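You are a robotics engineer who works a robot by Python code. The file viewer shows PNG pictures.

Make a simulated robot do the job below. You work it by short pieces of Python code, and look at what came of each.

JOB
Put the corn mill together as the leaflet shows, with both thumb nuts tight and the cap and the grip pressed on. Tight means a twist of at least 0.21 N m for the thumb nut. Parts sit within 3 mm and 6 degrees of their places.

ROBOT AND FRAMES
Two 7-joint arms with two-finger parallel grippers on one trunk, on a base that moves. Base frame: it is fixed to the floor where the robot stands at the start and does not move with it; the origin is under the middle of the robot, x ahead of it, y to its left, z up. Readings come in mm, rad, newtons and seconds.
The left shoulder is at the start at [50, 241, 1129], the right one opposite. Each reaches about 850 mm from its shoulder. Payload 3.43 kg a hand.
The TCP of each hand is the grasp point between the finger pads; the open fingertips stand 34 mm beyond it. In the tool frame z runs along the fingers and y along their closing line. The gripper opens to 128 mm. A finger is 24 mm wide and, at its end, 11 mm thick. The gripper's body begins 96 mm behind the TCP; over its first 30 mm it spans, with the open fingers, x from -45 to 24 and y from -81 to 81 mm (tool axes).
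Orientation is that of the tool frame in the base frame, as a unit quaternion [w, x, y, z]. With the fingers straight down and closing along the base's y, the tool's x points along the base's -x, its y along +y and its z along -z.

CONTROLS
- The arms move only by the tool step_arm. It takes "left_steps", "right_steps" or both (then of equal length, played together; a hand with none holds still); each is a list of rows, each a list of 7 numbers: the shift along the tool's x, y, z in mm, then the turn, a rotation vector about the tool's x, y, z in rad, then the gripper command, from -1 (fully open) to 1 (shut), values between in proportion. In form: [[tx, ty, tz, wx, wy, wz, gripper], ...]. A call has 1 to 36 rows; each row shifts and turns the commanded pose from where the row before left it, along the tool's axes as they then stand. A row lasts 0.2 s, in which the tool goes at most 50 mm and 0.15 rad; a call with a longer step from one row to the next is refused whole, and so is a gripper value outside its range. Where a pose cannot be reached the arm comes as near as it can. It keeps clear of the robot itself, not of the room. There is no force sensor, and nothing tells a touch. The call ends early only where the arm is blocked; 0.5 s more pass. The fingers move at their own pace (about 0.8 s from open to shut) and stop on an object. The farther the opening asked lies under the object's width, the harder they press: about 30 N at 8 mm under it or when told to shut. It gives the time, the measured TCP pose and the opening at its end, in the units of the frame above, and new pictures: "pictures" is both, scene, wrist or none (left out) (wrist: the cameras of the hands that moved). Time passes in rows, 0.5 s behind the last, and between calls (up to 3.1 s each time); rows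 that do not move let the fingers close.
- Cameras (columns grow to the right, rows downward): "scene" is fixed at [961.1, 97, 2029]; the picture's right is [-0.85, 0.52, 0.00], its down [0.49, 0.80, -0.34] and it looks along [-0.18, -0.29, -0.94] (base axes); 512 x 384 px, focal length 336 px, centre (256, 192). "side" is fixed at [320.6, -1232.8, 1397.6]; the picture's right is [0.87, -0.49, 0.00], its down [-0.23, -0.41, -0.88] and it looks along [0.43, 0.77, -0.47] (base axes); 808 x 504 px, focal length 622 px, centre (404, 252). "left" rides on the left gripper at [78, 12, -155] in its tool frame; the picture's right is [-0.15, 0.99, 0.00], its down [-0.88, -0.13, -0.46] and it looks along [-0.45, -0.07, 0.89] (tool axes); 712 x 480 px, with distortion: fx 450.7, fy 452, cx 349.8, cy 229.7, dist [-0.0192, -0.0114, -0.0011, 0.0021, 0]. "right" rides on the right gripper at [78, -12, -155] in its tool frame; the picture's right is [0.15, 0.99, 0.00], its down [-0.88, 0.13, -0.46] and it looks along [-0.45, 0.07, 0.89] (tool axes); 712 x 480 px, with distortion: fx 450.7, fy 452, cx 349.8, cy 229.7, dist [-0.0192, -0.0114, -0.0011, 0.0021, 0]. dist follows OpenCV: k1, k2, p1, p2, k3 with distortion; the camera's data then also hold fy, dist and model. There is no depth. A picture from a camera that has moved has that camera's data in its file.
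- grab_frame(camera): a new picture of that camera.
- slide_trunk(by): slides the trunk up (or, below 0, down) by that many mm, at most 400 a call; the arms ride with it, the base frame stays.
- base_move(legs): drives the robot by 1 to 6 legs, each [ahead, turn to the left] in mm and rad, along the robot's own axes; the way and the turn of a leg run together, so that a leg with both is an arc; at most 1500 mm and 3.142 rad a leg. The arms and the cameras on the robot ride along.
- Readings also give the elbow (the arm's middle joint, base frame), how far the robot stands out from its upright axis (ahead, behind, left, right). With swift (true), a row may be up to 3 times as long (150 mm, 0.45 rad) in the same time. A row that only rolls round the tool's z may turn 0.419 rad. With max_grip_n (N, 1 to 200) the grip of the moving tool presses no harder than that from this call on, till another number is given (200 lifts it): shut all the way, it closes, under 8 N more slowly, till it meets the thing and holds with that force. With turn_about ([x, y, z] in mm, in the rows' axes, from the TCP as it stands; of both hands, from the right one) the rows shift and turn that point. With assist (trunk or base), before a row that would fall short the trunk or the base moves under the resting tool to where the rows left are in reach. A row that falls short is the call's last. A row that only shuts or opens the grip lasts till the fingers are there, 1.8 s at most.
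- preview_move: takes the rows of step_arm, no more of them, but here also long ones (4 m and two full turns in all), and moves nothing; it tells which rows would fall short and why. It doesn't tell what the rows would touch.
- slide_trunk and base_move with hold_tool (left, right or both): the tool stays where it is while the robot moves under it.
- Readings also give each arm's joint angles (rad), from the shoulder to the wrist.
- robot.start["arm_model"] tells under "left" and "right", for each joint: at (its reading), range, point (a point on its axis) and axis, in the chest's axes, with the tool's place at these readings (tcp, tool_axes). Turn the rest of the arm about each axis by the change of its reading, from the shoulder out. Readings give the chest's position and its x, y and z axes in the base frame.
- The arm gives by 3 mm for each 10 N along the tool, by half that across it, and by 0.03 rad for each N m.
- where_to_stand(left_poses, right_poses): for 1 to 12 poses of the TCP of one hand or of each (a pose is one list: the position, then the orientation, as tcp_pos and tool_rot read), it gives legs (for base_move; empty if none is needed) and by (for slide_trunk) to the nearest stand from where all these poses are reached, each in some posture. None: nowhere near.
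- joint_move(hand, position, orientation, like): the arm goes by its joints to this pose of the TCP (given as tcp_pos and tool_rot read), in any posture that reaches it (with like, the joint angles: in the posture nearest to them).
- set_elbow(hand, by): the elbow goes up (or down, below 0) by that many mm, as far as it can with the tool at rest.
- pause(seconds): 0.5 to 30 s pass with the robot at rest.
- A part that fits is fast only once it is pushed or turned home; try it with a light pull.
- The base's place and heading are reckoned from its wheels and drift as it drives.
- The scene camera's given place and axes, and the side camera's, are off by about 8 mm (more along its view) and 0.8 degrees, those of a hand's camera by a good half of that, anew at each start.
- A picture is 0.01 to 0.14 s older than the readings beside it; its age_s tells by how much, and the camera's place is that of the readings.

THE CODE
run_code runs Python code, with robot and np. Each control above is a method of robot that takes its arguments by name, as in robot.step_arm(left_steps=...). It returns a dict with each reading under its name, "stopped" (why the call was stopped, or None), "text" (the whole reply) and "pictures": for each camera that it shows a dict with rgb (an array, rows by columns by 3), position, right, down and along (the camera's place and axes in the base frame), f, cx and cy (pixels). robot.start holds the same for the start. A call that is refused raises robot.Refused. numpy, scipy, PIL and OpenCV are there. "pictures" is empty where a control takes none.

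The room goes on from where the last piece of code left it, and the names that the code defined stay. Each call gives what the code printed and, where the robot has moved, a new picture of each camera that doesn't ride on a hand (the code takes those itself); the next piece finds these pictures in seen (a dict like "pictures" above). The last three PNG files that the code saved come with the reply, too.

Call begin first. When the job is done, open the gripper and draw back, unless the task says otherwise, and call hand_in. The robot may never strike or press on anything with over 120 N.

Request:
begin()

```text
The code runs in /workdir/runs/start0.
time: 0.0
left_tcp_pos: [439.7, 31.9, 1165.2]
left_tool_rot: [-0.001, -0.002, 1.0, 0.0]
left_width: 127.7
left_joint angles: [2.126, 0.195, -1.484, 1.246, 2.049, -1.909, 1.159]
left_elbow: [310.4, 278.4, 1295.1]
right_tcp_pos: [261.4, -558.3, 1092.4]
right_tool_rot: [0.0, 0.0, 1.0, 0.0]
right_width: 128.1
right_joint angles: [0.693, 2.068, -0.435, 1.712, 1.998, -1.812, -0.077]
right_elbow: [-26.2, -516.7, 1245.8]
trunk travel left (down, up): [-300.0, 101.0]
robot x, y, heading: [4.5, -0.5, -0.001]
stands out: [484.0, 280.0, 346.0, 639.0]
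chest position: [-0.0, -0.4, 1128.0]
chest axes: [[1.0, 0.0, 0.0], [0.0, 1.0, 0.0], [0.0, 0.0, 1.0]]
at 0 s; pictures: scene, side
```

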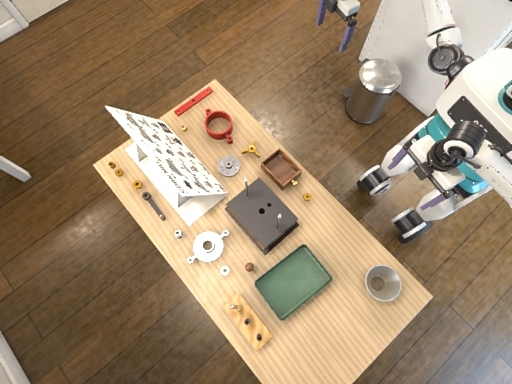

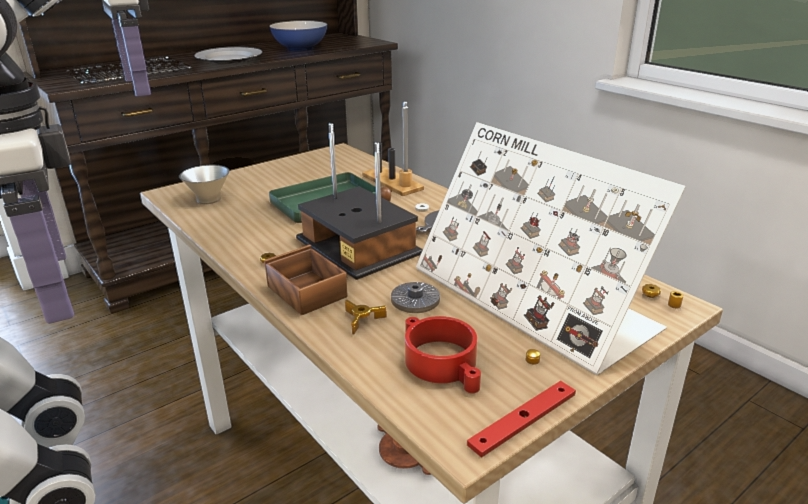

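```python
import numpy as np, cv2, json
from PIL import Image
print(robot.start.keys())
for k,v in robot.start.items():
    if k not in ('pictures','text'): print(k, v)
for c in ['left','right','side','scene']:
    r=robot.grab_frame(camera=c)
    p=r['pictures'][c]
    print(c,{k:v for k,v in p.items() if k!='rgb'})
    Image.fromarray(p['rgb']).save(f'{c}.png')
im=Image.open('side.png').crop((400,100,720,390)).resize((1280,1160),Image.LANCZOS); im.save('z.png')
```

```text
dict_keys(['stopped', 'text', 'time', 'left_tcp_pos', 'left_tool_rot', 'left_width', 'left_joint angles', 'left_elbow', 'right_tcp_pos', 'right_tool_rot', 'right_width', 'right_joint angles', 'right_elbow', 'trunk travel left (down, up)', 'robot x, y, heading', 'stands out', 'chest position', 'chest axes', 'pictures', 'arm_model'])
stopped None
time 0.0
left_tcp_pos [439.7, 31.9, 1165.2]
left_tool_rot [-0.001, -0.002, 1.0, 0.0]
left_width 127.7
left_joint angles [2.126, 0.195, -1.484, 1.246, 2.049, -1.909, 1.159]
left_elbow [310.4, 278.4, 1295.1]
right_tcp_pos [261.4, -558.3, 1092.4]
right_tool_rot [0.0, 0.0, 1.0, 0.0]
right_width 128.1
right_joint angles [0.693, 2.068, -0.435, 1.712, 1.998, -1.812, -0.077]
right_elbow [-26.2, -516.7, 1245.8]
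trunk travel left (down, up) [-300.0, 101.0]
robot x, y, heading [4.5, -0.5, -0.001]
stands out [484.0, 280.0, 346.0, 639.0]
chest position [-0.0, -0.4, 1128.0]
chest axes [[1.0, 0.0, 0.0], [0.0, 1.0, 0.0], [0.0, 0.0, 1.0]]
arm_model {'left': {'at': [2.12633, 0.19618, -1.48336, 1.24564, 2.04884, -1.90922, 1.15872], 'range': [[-1.15192, 2.96706], [-0.40143, 2.56563], [-2.56563, 2.56563], [0.03491, 2.51327], [-2.86234, 2.86234], [-2.00713, 2.00713], [-3.00197, 3.00197]], 'point': [[50.0, 176.8, 0.0], [50.0, 241.2, 0.0], [127.5, 259.3, 48.1], [310.7, 282.0, 163.9], [362.1, 209.1, 204.5], [439.4, 32.9, 272.3], [439.4, 32.9, 217.3]], 'axis': [[0.0, -1.0, 0.0], [-0.5273, 0.0, 0.8497], [-0.8334, -0.195, -0.5172], [0.5398, -0.0857, -0.8374], [-0.379, 0.8636, -0.3326], [-0.9157, -0.4018, 0.0002], [0.0, 0.0007, 1.0]], 'slides': [False, False, False, False, False, False, False], 'tcp': [439.5, 32.7, 36.3], 'tool_axes': [[-1.0, -0.0014, 0.0], [-0.0014, 1.0, -0.0007], [0.0, -0.0007, -1.0]]}, 'right': {'at': [0.69307, 2.06752, -0.43529, 1.71217, 1.99927, -1.812, -0.07749], 'range': [[-1.15192, 2.96706], [-0.40143, 2.56563], [-2.56563, 2.56563], [0.03491, 2.51327], [-2.86234, 2.86234], [-2.00713, 2.00713], [-3.00197, 3.00197]], 'point': [[50.0, -176.7, 0.0], [50.0, -241.1, 0.0], [21.7, -322.9, 34.1], [-25.7, -517.7, 119.5], [63.8, -542.9, 150.6], [261.3, -558.2, 199.5], [261.3, -558.3, 144.5]], 'axis': [[0.0, -1.0, 0.0], [-0.7693, 0.0, -0.6389], [-0.3045, -0.8791, 0.3666], [-0.1849, 0.4321, 0.8826], [0.968, -0.0751, 0.2396], [-0.0777, -0.997, 0.0011], [0.0006, -0.0012, -1.0]], 'slides': [False, False, False, False, False, False, False], 'tcp': [261.4, -558.5, -36.5], 'tool_axes': [[-1.0, 0.0003, -0.0006], [0.0003, 1.0, -0.0012], [0.0006, -0.0012, -1.0]]}}
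left {'position': array([ 360.8,   45.4, 1320. ]), 'right': array([ 0.1454,  0.9893, -0.0012]), 'down': array([ 0.8807, -0.1289,  0.4559]), 'along': array([ 0.4508, -0.0674, -0.8901]), 'f': 450.7, 'cx': 349.8, 'cy': 229.7, 'fy': 452.0, 'dist': array([-0.0192, -0.0114, -0.0011,  0.0021,  0.    ]), 'model': 'radial', 'age_s': 0.038}
right {'position': array([ 185.3, -571.1, 1247. ]), 'right': array([-0.1457,  0.9894, -0.0025]), 'down': array([0.8806, 0.1308, 0.4555]), 'along': array([ 0.451 ,  0.0642, -0.8902]), 'f': 450.7, 'cx': 349.8, 'cy': 229.7, 'fy': 452.0, 'dist': array([-0.0192, -0.0114, -0.0011,  0.0021,  0.    ]), 'model': 'radial', 'age_s': 0.044}
side {'position': array([  320.6, -1232.8,  1397.6]), 'right': array([ 0.8742, -0.4855,  0.    ]), 'down': array([-0.2285, -0.4115, -0.8823]), 'along': array([ 0.4284,  0.7713, -0.4707]), 'f': 622.1, 'cx': 404.0, 'cy': 252.0, 'age_s': 0.038}
scene {'position': array([ 961.1,   97. , 2029. ]), 'right': array([-0.8527,  0.5224,  0.    ]), 'down': array([ 0.4905,  0.8006, -0.3442]), 'along': array([-0.1798, -0.2935, -0.9389]), 'f': 335.5, 'cx': 256.0, 'cy': 192.0, 'age_s': 0.04}
at 0 s; pictures: side.png, scene.png, z.png
```

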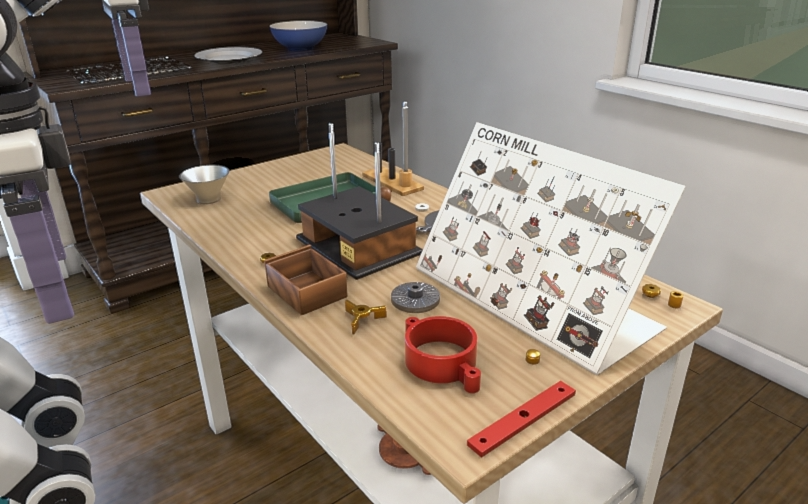

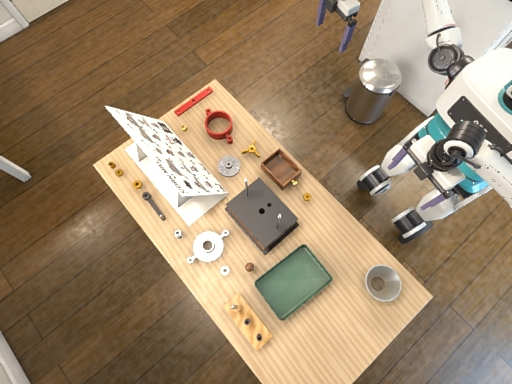

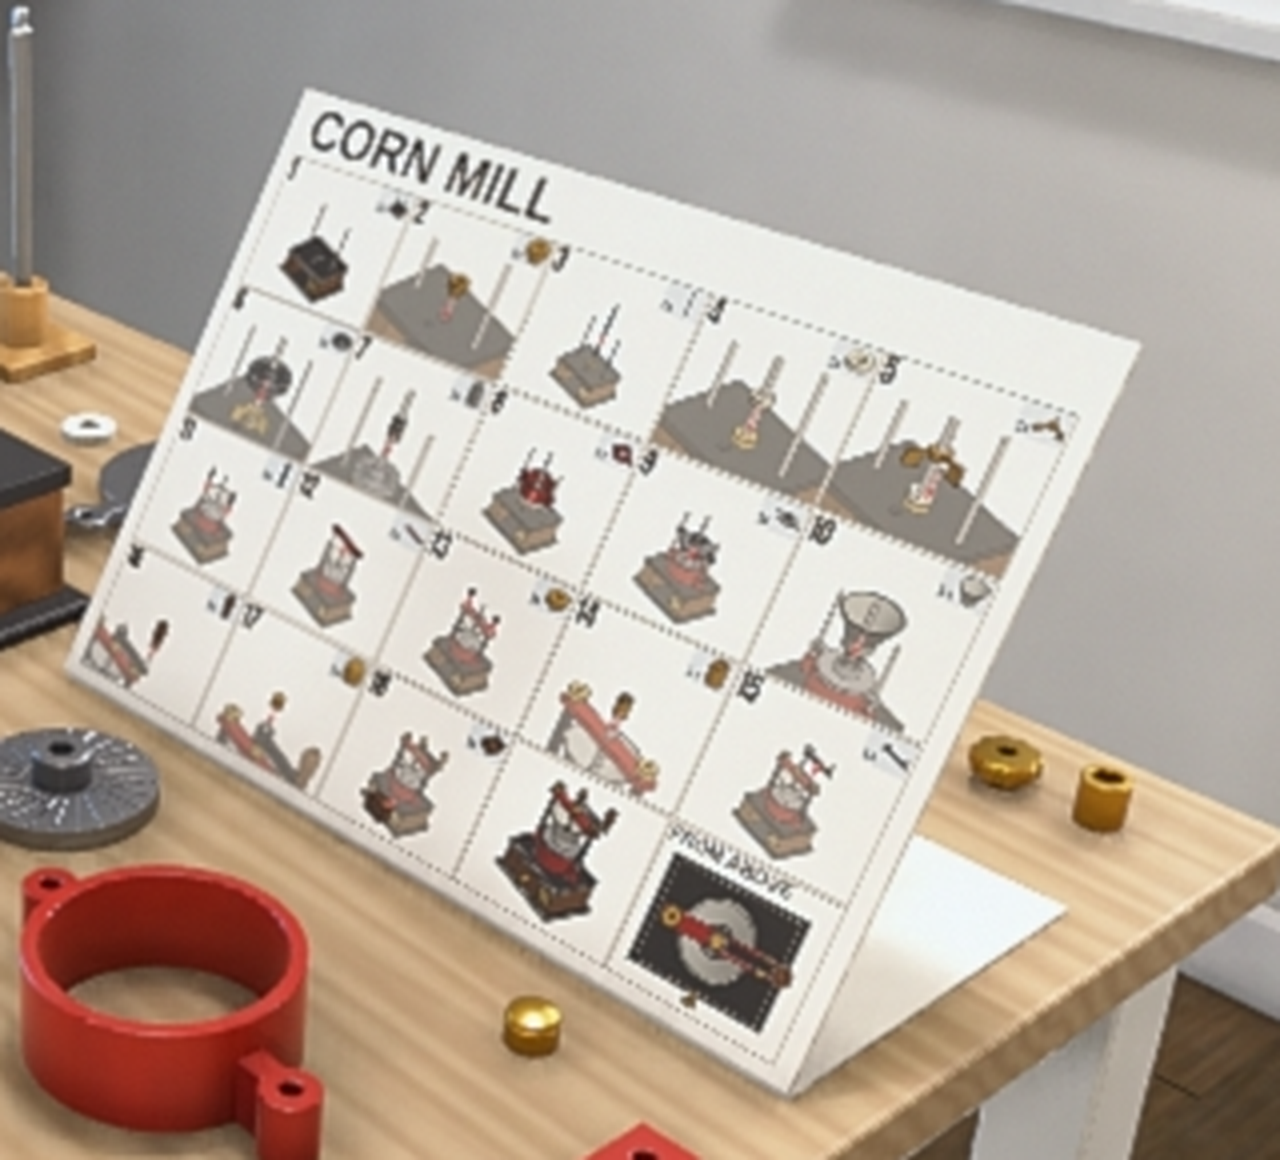

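```python
lib = r'''
import numpy as np, cv2
from PIL import Image, ImageDraw
from scipy.spatial.transform import Rotation as Rot, Slerp
np.set_printoptions(precision=2, suppress=True, linewidth=160)
def q2R(q): return Rot.from_quat([q[1],q[2],q[3],q[0]]).as_matrix()
def R2q(R):
    q=Rot.from_matrix(R).as_quat(); return [float(q[3]),float(q[0]),float(q[1]),float(q[2])]
def camK(p):
    return np.array([[p['f'],0,p['cx']],[0,p.get('fy',p['f']),p['cy']],[0,0,1.]]), np.array(p.get('dist',np.zeros(5)),float)
def camR(p): return np.array([p['right'],p['down'],p['along']],float).T
def ray(p,uv):
    K,d=camK(p)
    n=cv2.undistortPoints(np.array([[uv]],float),K,d)[0,0]
    v=camR(p)@np.array([n[0],n[1],1.]); return np.array(p['position'],float), v/np.linalg.norm(v)
def onz(p,uv,z):
    o,v=ray(p,uv); return o+v*(z-o[2])/v[2]
def proj(p,X):
    K,d=camK(p); X=np.atleast_2d(np.array(X,float))
    Xc=(X-np.array(p['position']))@camR(p)
    uv,_=cv2.projectPoints(Xc.reshape(-1,1,3),np.zeros(3),np.zeros(3),K,d)
    uv=uv.reshape(-1,2); return uv[0] if len(uv)==1 else uv
def tri(*obs):
    A=np.zeros((3,3));b=np.zeros(3);rs=[]
    for p,uv in obs:
        o,v=ray(p,uv);M=np.eye(3)-np.outer(v,v);A+=M;b+=M@o;rs.append((o,M))
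    X=np.linalg.solve(A,b); return X,[round(float(np.linalg.norm(M@(X-o))),2) for o,M in rs]
def save(p,name,box=None,s=1,grid=0,marks=None,gamma=1.0):
    a=p['rgb'] if isinstance(p,dict) else p
    if gamma!=1.0: a=(255*(a/255.)**gamma).astype(np.uint8)
    im=Image.fromarray(a)
    if box is None: box=(0,0,im.width,im.height)
    box=tuple(int(round(b)) for b in box)
    im=im.crop(box); im=im.resize((int(im.width*s),int(im.height*s)),Image.BICUBIC)
    d=ImageDraw.Draw(im)
    T=lambda u,v:((u-box[0]+.5)*s-.5,(v-box[1]+.5)*s-.5)
    if grid:
        for u in range((box[0]//grid+1)*grid,box[2],grid):
            x,_=T(u,0); d.line([(x,0),(x,8)],fill=(0,255,255)); d.text((x+2,8),str(u),fill=(0,255,255))
            for v in range((box[1]//grid+1)*grid,box[3],grid):
                x,y=T(u,v); d.line([(x-2,y),(x+2,y)],fill=(0,255,255)); d.line([(x,y-2),(x,y+2)],fill=(0,255,255))
        for v in range((box[1]//grid+1)*grid,box[3],grid):
            _,y=T(0,v); d.line([(0,y),(8,y)],fill=(0,255,255)); d.text((10,y-5),str(v),fill=(0,255,255))
    if marks is not None:
        for m in marks:
            m=np.atleast_2d(m)
            if len(m)==1:
                x,y=T(*m[0]); d.line([(x-5,y),(x+5,y)],fill=(255,0,255)); d.line([(x,y-5),(x,y+5)],fill=(255,0,255))
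            else:
                for q in m:
                    x,y=T(*q); d.ellipse([x-.7,y-.7,x+.7,y+.7],fill=(0,255,0))
    if name: im.save(name)
    return im
'''
open('lib1.py','w').write(lib); exec(lib)
SC=robot.grab_frame(camera='scene')['pictures']['scene']; SI=robot.grab_frame(camera='side')['pictures']['side']
for n,a,b in [('c1',(216,80),(466,489)),('c2',(93,165),(721,311)),('c3',(433,297),(141,193)),('ring',(219,124),(441,333)),('cap',(184,128),(533,353)),('hopper',(383,284),(204,173)),('postR',(246,179),(378,143)),('postL',(279,215),(331,124)),('burr',(229,166),(414,287)),('shaft',(233,307),(405,102)),('leafTR',(106,106),(685,185))]:
    print(n,tri((SC,a),(SI,b)))
L0=robot.grab_frame(camera='left')['pictures']['left']; R0=robot.grab_frame(camera='right')['pictures']['right']
save(L0,'a.png');save(R0,'b.png');save(SC,'c.png',(80,60,450,384),3.5,20)
```

```text
c1 (array([ 616.12, -823.3 ,  820.78]), [11.67, 11.67])
c2 (array([1221.57, -720.24,  811.57]), [0.09, 0.09])
c3 (array([427.02, 362.13, 801.95]), [22.67, 22.67])
ring (array([ 722.08, -598.52,  861.94]), [11.36, 11.36])
cap (array([ 842.29, -673.56,  830.83]), [6.57, 6.57])
hopper (array([566.82, 229.79, 870.43]), [18.14, 18.14])
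postR (array([ 788.36, -269.4 , 1047.09]), [12.53, 12.53])
postL (array([ 763.8 , -114.8 , 1046.43]), [12.46, 12.46])
burr (array([ 775.08, -428.55,  835.19]), [10.58, 10.58])
shaft (array([1016.16,   39.04, 1021.28]), [11.84, 11.84])
leafTR (array([1045.79, -722.9 , 1076.39]), [0.13, 0.13])
at 0 s; pictures: a.png, b.png, c.png
```

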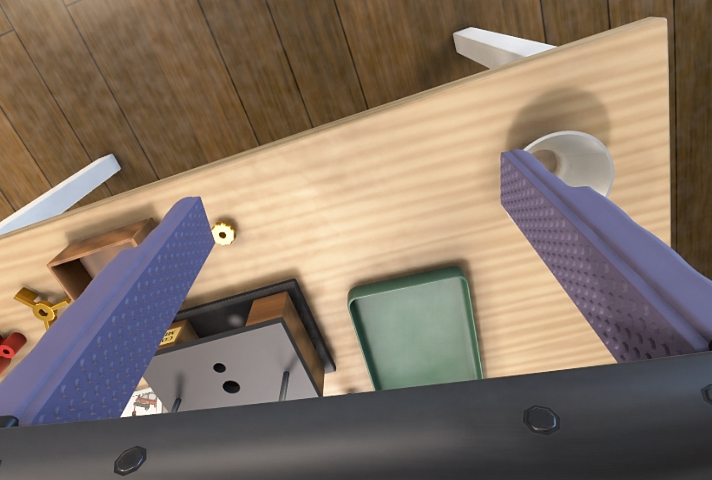

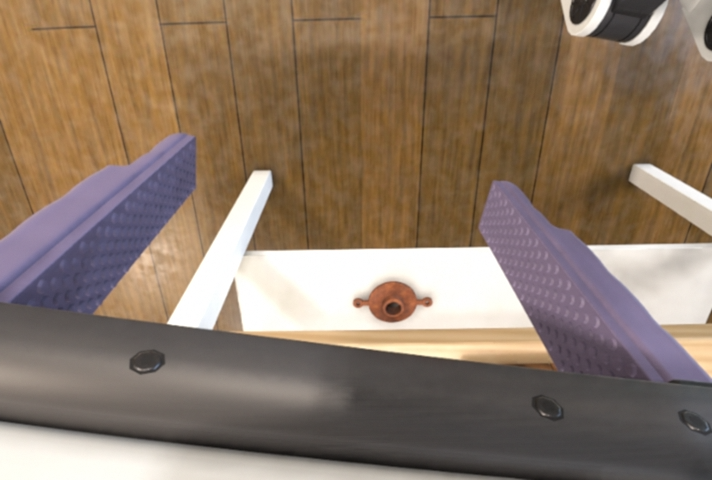

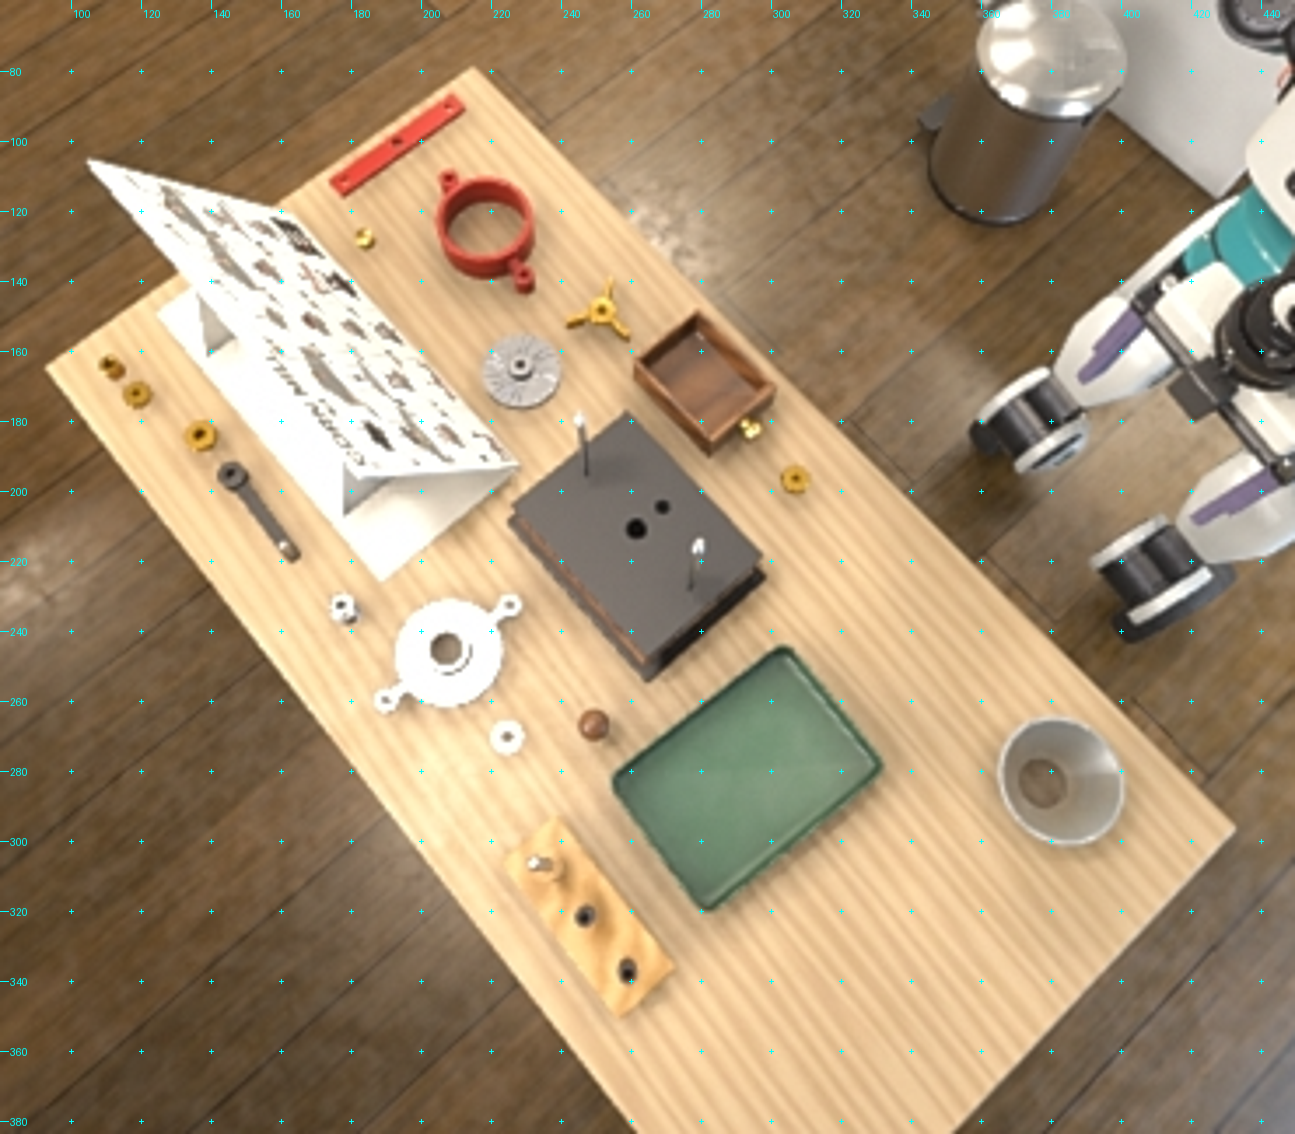

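```python
for n,uv,z in [('wheelR',(365,188),60),('wheelL',(405,238),60),('bin',(366,103),0),('c1',(215,79),810),('c2',(93,165),810),('c3',(433,296),810),('leafBL',(228,192),810),('leafTL',(178,193),1070),('mill',(261,211),900),('bar',(193,100),815),('drawer',(281,170),830),('nut1',(307,196),815),('nut2',(118,172),815),('sleeve',(112,164),815),('bush',(137,184),815),('crank',(146,195),820),('steelsleeve',(178,233),820),('topburr',(208,246),820),('washer',(224,270),815),('grip',(249,267),830),('rack1',(234,307),900),('rack3',(259,337),880),('hopper',(378,283),812),('sweeper',(251,148),820)]:
    print(n,onz(SC,uv,z))
print('shelf part',tri((R0,(392,301)),(SI,(400,450))))
print('nut1',tri((L0,(223,233)),(SI,(267,257))),tri((L0,(223,233)),(SC,(307,196))))
print('hole',tri((L0,(231,387)),(SI,(356,210))),tri((L0,(231,387)),(SC,(261.5,210.5))))
print(robot.start['text'])
print([m for m in dir(robot) if not m.startswith('_')])
```

```text
wheelR [ -13.46 -183.82   60.  ]
wheelL [-19.8  193.39  60.  ]
bin [-450.05 -703.98    0.  ]
c1 [ 604.42 -831.71  810.  ]
c2 [1221.98 -721.38  810.  ]
c3 [404.28 365.47 810.  ]
leafBL [ 820.06 -340.66  810.  ]
leafTL [ 981.41 -323.94 1070.  ]
mill [ 767.05 -186.17  900.  ]
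bar [ 739.46 -781.51  815.  ]
drawer [ 600.61 -304.8   830.  ]
nut1 [ 570.29 -166.32  815.  ]
nut2 [1148.41 -638.11  815.  ]
sleeve [1154.84 -682.66  815.  ]
bush [1105.83 -552.44  815.  ]
crank [1094.79 -490.34  820.  ]
steelsleeve [1057.71 -293.83  820.  ]
topburr [ 986.81 -194.07  820.  ]
washer [979.65 -90.29 815.  ]
grip [899.3  -51.04 830.  ]
rack1 [1008.36   40.03  900.  ]
rack3 [987.05 157.41 880.  ]
hopper [540.41 230.95 812.  ]
sweeper [ 648.06 -452.58  820.  ]
shelf part (array([ 778.46, -388.33,  408.94]), [2.57, 2.57])
nut1 (array([ 605.31, -156.04,  808.02]), [3.68, 3.68]) (array([ 582.87, -150.41,  845.55]), [9.3, 9.3])
hole (array([ 794.26, -180.42,  880.57]), [0.25, 0.25]) (array([ 768.22, -175.99,  907.8 ]), [8.79, 8.79])
time: 0.0
left_tcp_pos: [439.7, 31.9, 1165.2]
left_tool_rot: [-0.001, -0.002, 1.0, 0.0]
left_width: 127.7
left_joint angles: [2.126, 0.195, -1.484, 1.246, 2.049, -1.909, 1.159]
left_elbow: [310.4, 278.4, 1295.1]
right_tcp_pos: [261.4, -558.3, 1092.4]
right_tool_rot: [0.0, 0.0, 1.0, 0.0]
right_width: 128.1
right_joint angles: [0.693, 2.068, -0.435, 1.712, 1.998, -1.812, -0.077]
right_elbow: [-26.2, -516.7, 1245.8]
trunk travel left (down, up): [-300.0, 101.0]
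robot x, y, heading: [4.5, -0.5, -0.001]
stands out: [484.0, 280.0, 346.0, 639.0]
chest position: [-0.0, -0.4, 1128.0]
chest axes: [[1.0, 0.0, 0.0], [0.0, 1.0, 0.0], [0.0, 0.0, 1.0]]
['Refused', 'start']
at 0 s; pictures: none, as the robot has not moved
```

```python
lib2 = r'''
AM=robot.start['arm_model']
def fk_chest(h,q,full=False):
    m=AM[h]; R=np.eye(3); t=np.zeros(3); pts=[];axs=[]
    for i in range(7):
        a=np.array(m['axis'][i],float); a/=np.linalg.norm(a); p=np.array(m['point'][i],float)
        pts.append(R@p+t); axs.append(R@a)
        Ri=Rot.from_rotvec(a*(q[i]-m['at'][i])).as_matrix()
        t=R@(p-Ri@p)+t; R=R@Ri
    P=R@np.array(m['tcp'])+t; A=Rot.from_matrix(R@np.array(m['tool_axes']).T).as_matrix()
    return (P,A,np.array(pts),np.array(axs)) if full else (P,A)
def Rz(a): return Rot.from_rotvec([0,0,a]).as_matrix()
def Ry(a): return Rot.from_rotvec([0,a,0]).as_matrix()
def Rx(a): return Rot.from_rotvec([a,0,0]).as_matrix()
RD=np.diag([-1.,1,-1])
class S: pass
if 'st' not in globals():
    st=S(); st.r=dict(robot.start); st.g={'left':-1.,'right':-1.}; st.log=[]
def upd(r):
    for k,v in r.items():
        if k not in('pictures',): st.r[k]=v
    if r.get('stopped'): print('STOPPED:',r['stopped'])
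    return r
def pose(h): return np.array(st.r[h+'_tcp_pos'],float), q2R(st.r[h+'_tool_rot'])
def width(h): return st.r[h+'_width']
def joints(h): return np.array(st.r[h+'_joint angles'])
def chest(): return np.array(st.r['chest position'],float), Rot.from_matrix(np.array(st.r['chest axes'],float).T).as_matrix()
def fk(h,q=None):
    P,A=fk_chest(h,joints(h) if q is None else q); c,C=chest(); return c+C@P, C@A
def status():
    for h in('left','right'):
        print(h,st.r[h+'_tcp_pos'],st.r[h+'_tool_rot'],'w',st.r[h+'_width'],'q',st.r[h+'_joint angles'],'el',st.r[h+'_elbow'])
    print('base',st.r['robot x, y, heading'],'chest',st.r['chest position'],'trunk',st.r['trunk travel left (down, up)'],'out',st.r['stands out'],'t',st.r['time'])
def mkrows(P0,R0,P1,R1,g,step=30,astep=0.12,nmin=1):
    P0=np.array(P0,float);P1=np.array(P1,float)
    rv=Rot.from_matrix(R0.T@R1).as_rotvec()
    n=int(max(nmin,np.ceil(np.linalg.norm(P1-P0)/step),np.ceil(np.linalg.norm(rv)/astep)))
    rows=[];R=R0.copy();dR=Rot.from_rotvec(rv/n).as_matrix()
    for i in range(n):
        rows.append([float(x) for x in list(R.T@(P1-P0)/n)+list(rv/n)+[g]]); R=R@dR
    return rows
def play(h,rows,**kw):
    r=None
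    for i in range(0,len(rows),36):
        r=upd(robot.step_arm(**{h+'_steps':rows[i:i+36]},**kw))
        if r['stopped']: break
    return r
def ik(h,P,A,q0,c=None,C=None,it=100):
    if c is None: c,C=chest()
    Pt=C.T@(np.array(P)-c); At=C.T@A; rg=np.array(AM[h]['range']); q=np.clip(np.array(q0,float),rg[:,0]+.02,rg[:,1]-.02)
    for k in range(it):
        p,a,pts,axs=fk_chest(h,q,True)
        e=np.r_[(Pt-p)/200,Rot.from_matrix(At@a.T).as_rotvec()]
        if np.linalg.norm(e)<1e-4: break
        J=np.vstack([np.cross(axs,p-pts).T/200,axs.T])
        fr=np.ones(7)
        for _ in range(3):
            Jf=J*fr; dq=Jf.T@np.linalg.solve(Jf@Jf.T+1e-3*np.eye(6),e)
            bad=((q+dq<rg[:,0]+.02)&(q<rg[:,0]+.021))|((q+dq>rg[:,1]-.02)&(q>rg[:,1]-.021))
            if not (bad&(fr>0)).any(): break
            fr[bad]=0
        dq*=min(1,.3/ (np.abs(dq).max()+1e-9)); q=np.clip(q+dq,rg[:,0]+.02,rg[:,1]-.02)
    return q,np.linalg.norm(e)
'''
open('lib2.py','w').write(lib2); exec(lib2)
for n,uv,z in [('cupb1',(358,58),0),('cupb2',(433,114),0),('wall far',(0,335),0),('wall far2',(38,384),0),('sill',(30,174),900),('door',(0,42),0),('door2',(55,2),0)]:
    print(n,onz(SC,uv,z))
for n,uv,z in [('wall far base',(750,366),0),('wall far base',(806,395),0),('dresser foot',(118,308),0),('table leg',(216,432),0)]:
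    print(n,onz(SI,uv,z))
for h in('left','right'):
    P,A,pts,axs=fk_chest(h,AM[h]['at'],True)
    print(fk(h)[0],pose(h)[0],np.linalg.norm(pts[3]-pts[1]),np.linalg.norm(pts[5]-pts[3]),np.linalg.norm(P-pts[5]))
P,R=pose('right')
rows=mkrows(P,R,[380,-330,1180],RD,-1)
print(robot.preview_move(right_steps=rows)['text'])
```

```text
cupb1 [ -646.42 -1053.53     0.  ]
cupb2 [-795.8  -384.99    0.  ]
wall far [2231.85 -558.78    0.  ]
wall far2 [2131.06 -215.2     0.  ]
sill [1412.83 -747.33  900.  ]
door [ 1611.26 -2617.06     0.  ]
door2 [ 1106.4  -2793.52     0.  ]
wall far base [2249.41 -291.61    0.  ]
wall far base [2272.81 -479.58    0.  ]
dresser foot [ 335.67 1199.65    0.  ]
table leg [509.45 305.27   0.  ]
[ 439.29   31.92 1163.84] [ 439.7   31.9 1165.2] 310.63216188926737 300.60781759628276 236.00010593217962
[ 261.33 -559.29 1091.7 ] [ 261.4 -558.3 1092.4] 310.67394483606125 300.68130969516545 236.00021186431167
every row is in reach
at 0 s; pictures: scene, side
```

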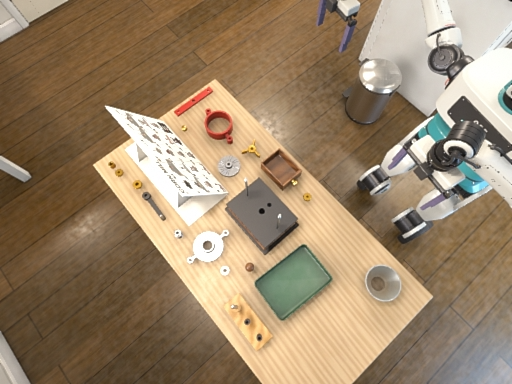

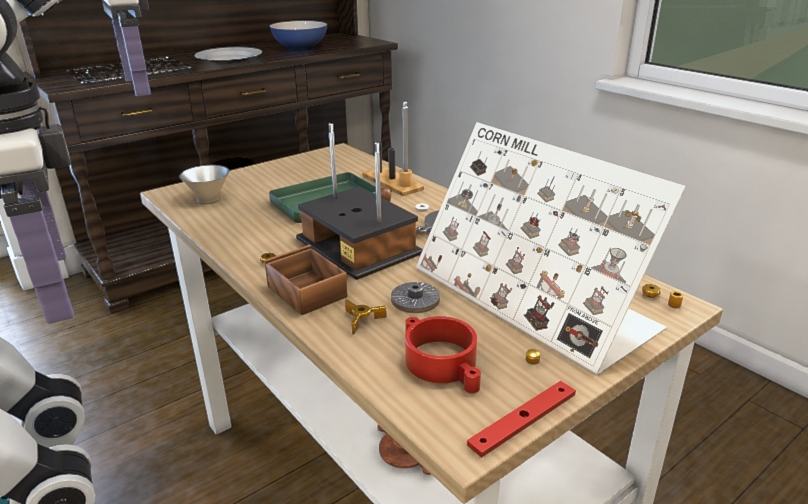

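```python
P,R=pose('right')
r=play('right',mkrows(P,R,[360,-300,1180],RD,-1)); print(r['text'])
P,R=pose('left')
r=play('left',mkrows(P,R,[360,260,1180],RD,-1)); print(r['text'])
r=upd(robot.base_move(legs=[[0,-0.95],[350,0],[0,1.112]])); print(r['text'])
```

```text
time: 2.6
left_tcp_pos: [439.6, 31.7, 1165.2]
left_tool_rot: [-0.001, -0.002, 1.0, 0.0]
left_width: 127.7
left_joint angles: [2.126, 0.195, -1.484, 1.246, 2.049, -1.909, 1.159]
left_elbow: [310.4, 278.4, 1295.1]
right_tcp_pos: [360.2, -300.8, 1180.6]
right_tool_rot: [0.0, 0.0, 1.0, 0.0]
right_width: 128.1
right_joint angles: [-0.162, 2.386, 0.621, 1.728, 2.429, -1.719, 0.56]
right_elbow: [103.6, -445.0, 1359.1]
right joints allow a turn about the tool's z of: [2.618, -3.84]
trunk travel left (down, up): [-300.0, 101.0]
robot x, y, heading: [4.5, -0.5, -0.001]
stands out: [484.0, 280.0, 345.0, 520.0]
chest position: [-0.0, -0.6, 1128.0]
chest axes: [[1.0, -0.0001, 0.0], [0.0001, 1.0, 0.0002], [0.0, -0.0002, 1.0]]
time: 4.9
left_tcp_pos: [361.5, 262.5, 1181.0]
left_tool_rot: [0.001, -0.002, 1.0, -0.002]
left_width: 127.7
left_joint angles: [2.482, 0.892, -1.787, 1.742, 2.234, -1.955, 0.922]
left_elbow: [181.7, 468.5, 1290.1]
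right_tcp_pos: [360.1, -300.9, 1180.5]
right_tool_rot: [0.0, 0.0, 1.0, 0.0]
right_width: 128.1
right_joint angles: [-0.161, 2.384, 0.62, 1.728, 2.431, -1.719, 0.559]
right_elbow: [102.6, -445.4, 1355.6]
left joints allow a turn about the tool's z of: [3.84, -2.269]
trunk travel left (down, up): [-300.0, 101.0]
robot x, y, heading: [4.5, -0.5, -0.001]
stands out: [408.0, 280.0, 537.0, 520.0]
chest position: [-0.0, -0.4, 1127.7]
chest axes: [[1.0, 0.0, 0.0], [0.0, 1.0, 0.0001], [0.0, -0.0001, 1.0]]
time: 12.4
left_tcp_pos: [508.5, 29.8, 1180.4]
left_tool_rot: [0.001, -0.077, 0.997, -0.001]
left_width: 127.7
left_joint angles: [2.48, 0.89, -1.785, 1.744, 2.232, -1.955, 0.925]
left_elbow: [303.3, 210.6, 1293.3]
right_tcp_pos: [593.6, -524.8, 1178.8]
right_tool_rot: [0.0, -0.075, 0.997, -0.001]
right_width: 128.1
right_joint angles: [-0.161, 2.386, 0.62, 1.728, 2.431, -1.721, 0.559]
right_elbow: [358.2, -704.8, 1355.3]
trunk travel left (down, up): [-300.0, 101.0]
robot x, y, heading: [195.1, -280.0, 0.146]
stands out: [408.0, 280.0, 537.0, 520.0]
chest position: [192.7, -281.7, 1128.8]
chest axes: [[0.9884, 0.1516, 0.0], [-0.1516, 0.9884, 0.0002], [0.0001, -0.0002, 1.0]]
at 12 s; pictures: scene, side
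```

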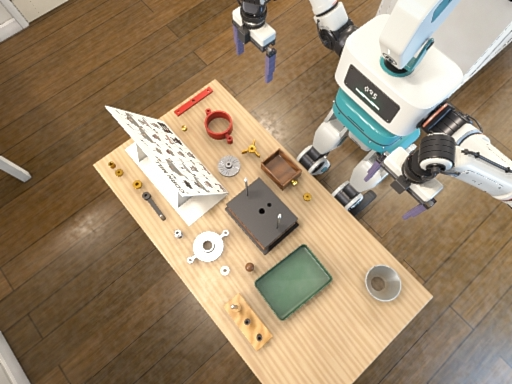

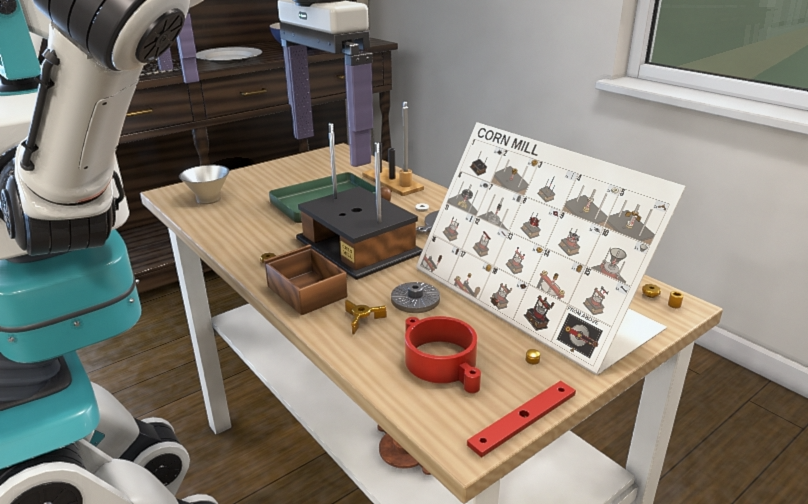

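```python
lib3=r'''
TH=0.162; RT=Rz(TH)
def T2B(p): return RT@np.array(p,float)
def B2T(p): return RT.T@np.array(p,float)
CAMP={'left':np.array([78,12,-155.]),'right':np.array([78,-12,-155.])}
if 'PICS' not in globals(): PICS=[]
def snap(h):
    r=upd(robot.grab_frame(camera=h)); p=dict(r['pictures'][h]); p['h']=h
    p['r']={k:v for k,v in st.r.items() if k not in('text','arm_model')}
    PICS.append(p); p['id']=len(PICS)-1
    return p
def goto(h,P,R,g=None,step=30,astep=0.12,check=True,**kw):
    if g is not None: st.g[h]=g
    P0,R0=pose(h); rows=mkrows(P0,R0,P,R,st.g[h],step,astep)
    if check and len(rows)<=36:
        t=robot.preview_move(**{h+'_steps':rows})['text']
        if 'every row is in reach' not in t: print('PREVIEW:',t); raise RuntimeError('not in reach')
    r=play(h,rows,**kw); P1,R1=pose(h)
    e=np.linalg.norm(P1-P); a=np.linalg.norm(Rot.from_matrix(R1.T@R).as_rotvec())
    if e>4 or a>.02: print('goto err',P1-P,a)
    return r
'''
open('lib3.py','w').write(lib3); exec(lib3)
Lc=np.array([932,-535,945.]); n=T2B([-np.cos(.56),0,np.sin(.56)])
R=RT@Ry(-0.66)@RD
cam=Lc+n*330
P=cam-R@CAMP['right']; print(P,R[:,2])
goto('right',P,R)
p=snap('right'); save(p['rgb'][::-1,::-1].copy(),'a.png',s=2)
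status()
```

```text
[ 808.73 -542.99 1045.67] [ 0.61  0.1  -0.79]
left [508.3, 30.3, 1180.3] [0.001, -0.077, 0.997, -0.001] w 127.7 q [2.48, 0.89, -1.785, 1.744, 2.232, -1.955, 0.925] el [301.5, 207.1, 1292.9]
right [809.9, -541.6, 1046.5] [0.321, -0.077, 0.944, 0.025] w 128.1 q [-0.485, 2.255, 0.456, 1.82, 1.705, -0.764, 0.71] el [425.0, -726.7, 1296.2]
base [195.1, -280.0, 0.146] chest [192.6, -281.4, 1128.8] trunk [-300.0, 101.0] out [601.0, 280.0, 537.0, 550.0] t 14.7
at 15 s; pictures: scene, side, a.png
```

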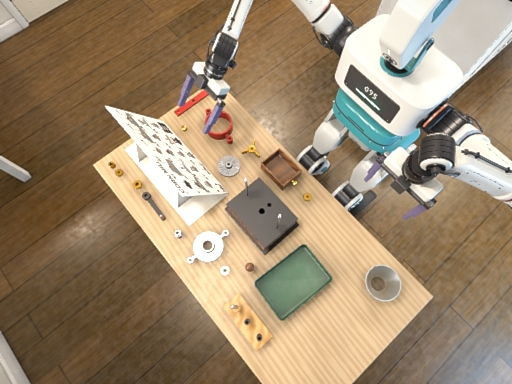

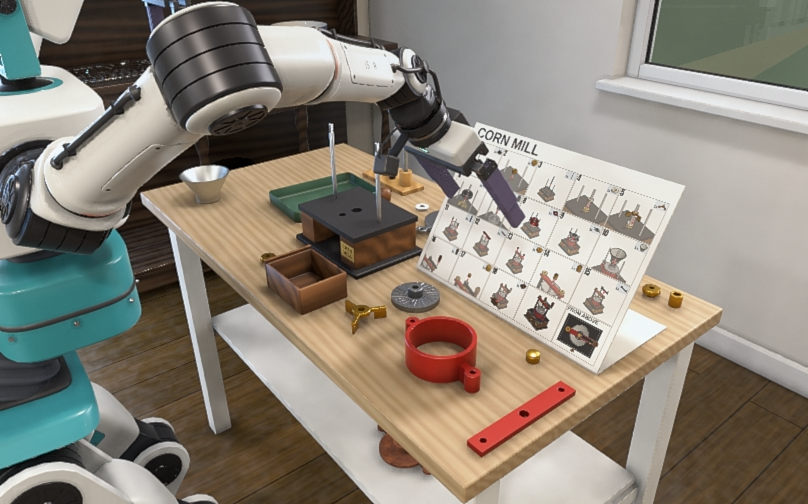

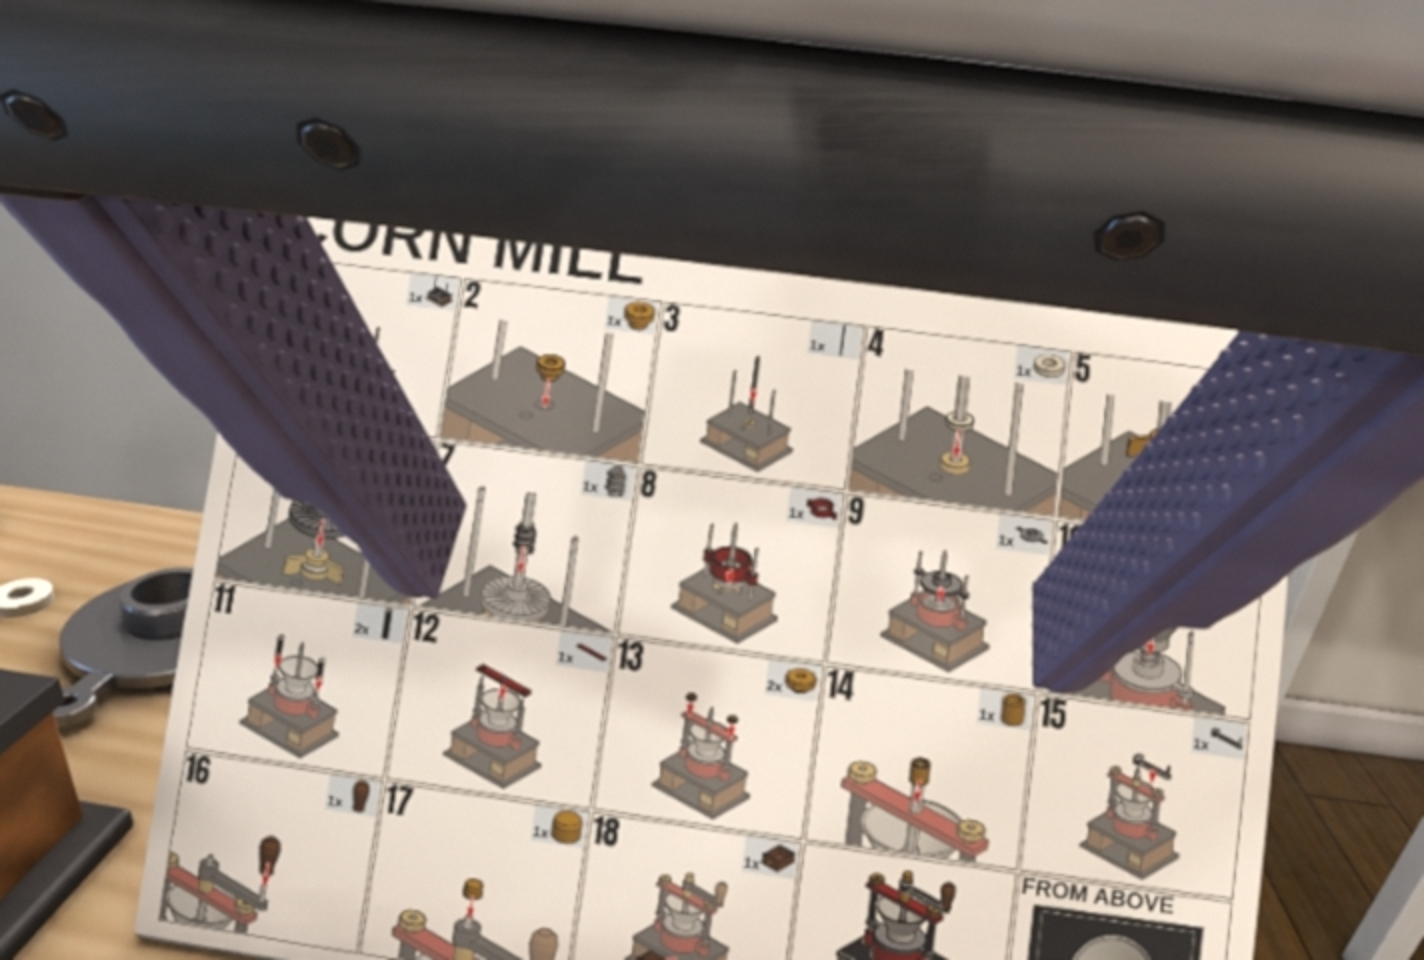

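```python
up=T2B([np.sin(.56),0,np.cos(.56)]); lf=T2B([0,1,0])
base=Lc+n*270-R@CAMP['right']
LP=[]
for i,(a,b) in enumerate([(70,110),(70,-10),(70,-130),(-50,-130),(-50,-10),(-50,110)]):
    P=base+up*a+lf*b
    goto('right',P,R); p=snap('right'); LP.append(p); print(P)
for i in range(3): save(LP[i]['rgb'][::-1,::-1].copy(),f'a{i}.png',(100,120,620,480),s=2.8)
```

```text
[ 877.86 -420.23 1073.1 ]
[ 897.21 -538.66 1073.1 ]
[ 916.57 -657.09 1073.1 ]
[ 853.66 -667.37  971.43]
[ 834.3  -548.94  971.43]
[ 814.95 -430.51  971.43]
at 23 s; pictures: scene, side, a0.png, a1.png, a2.png
```

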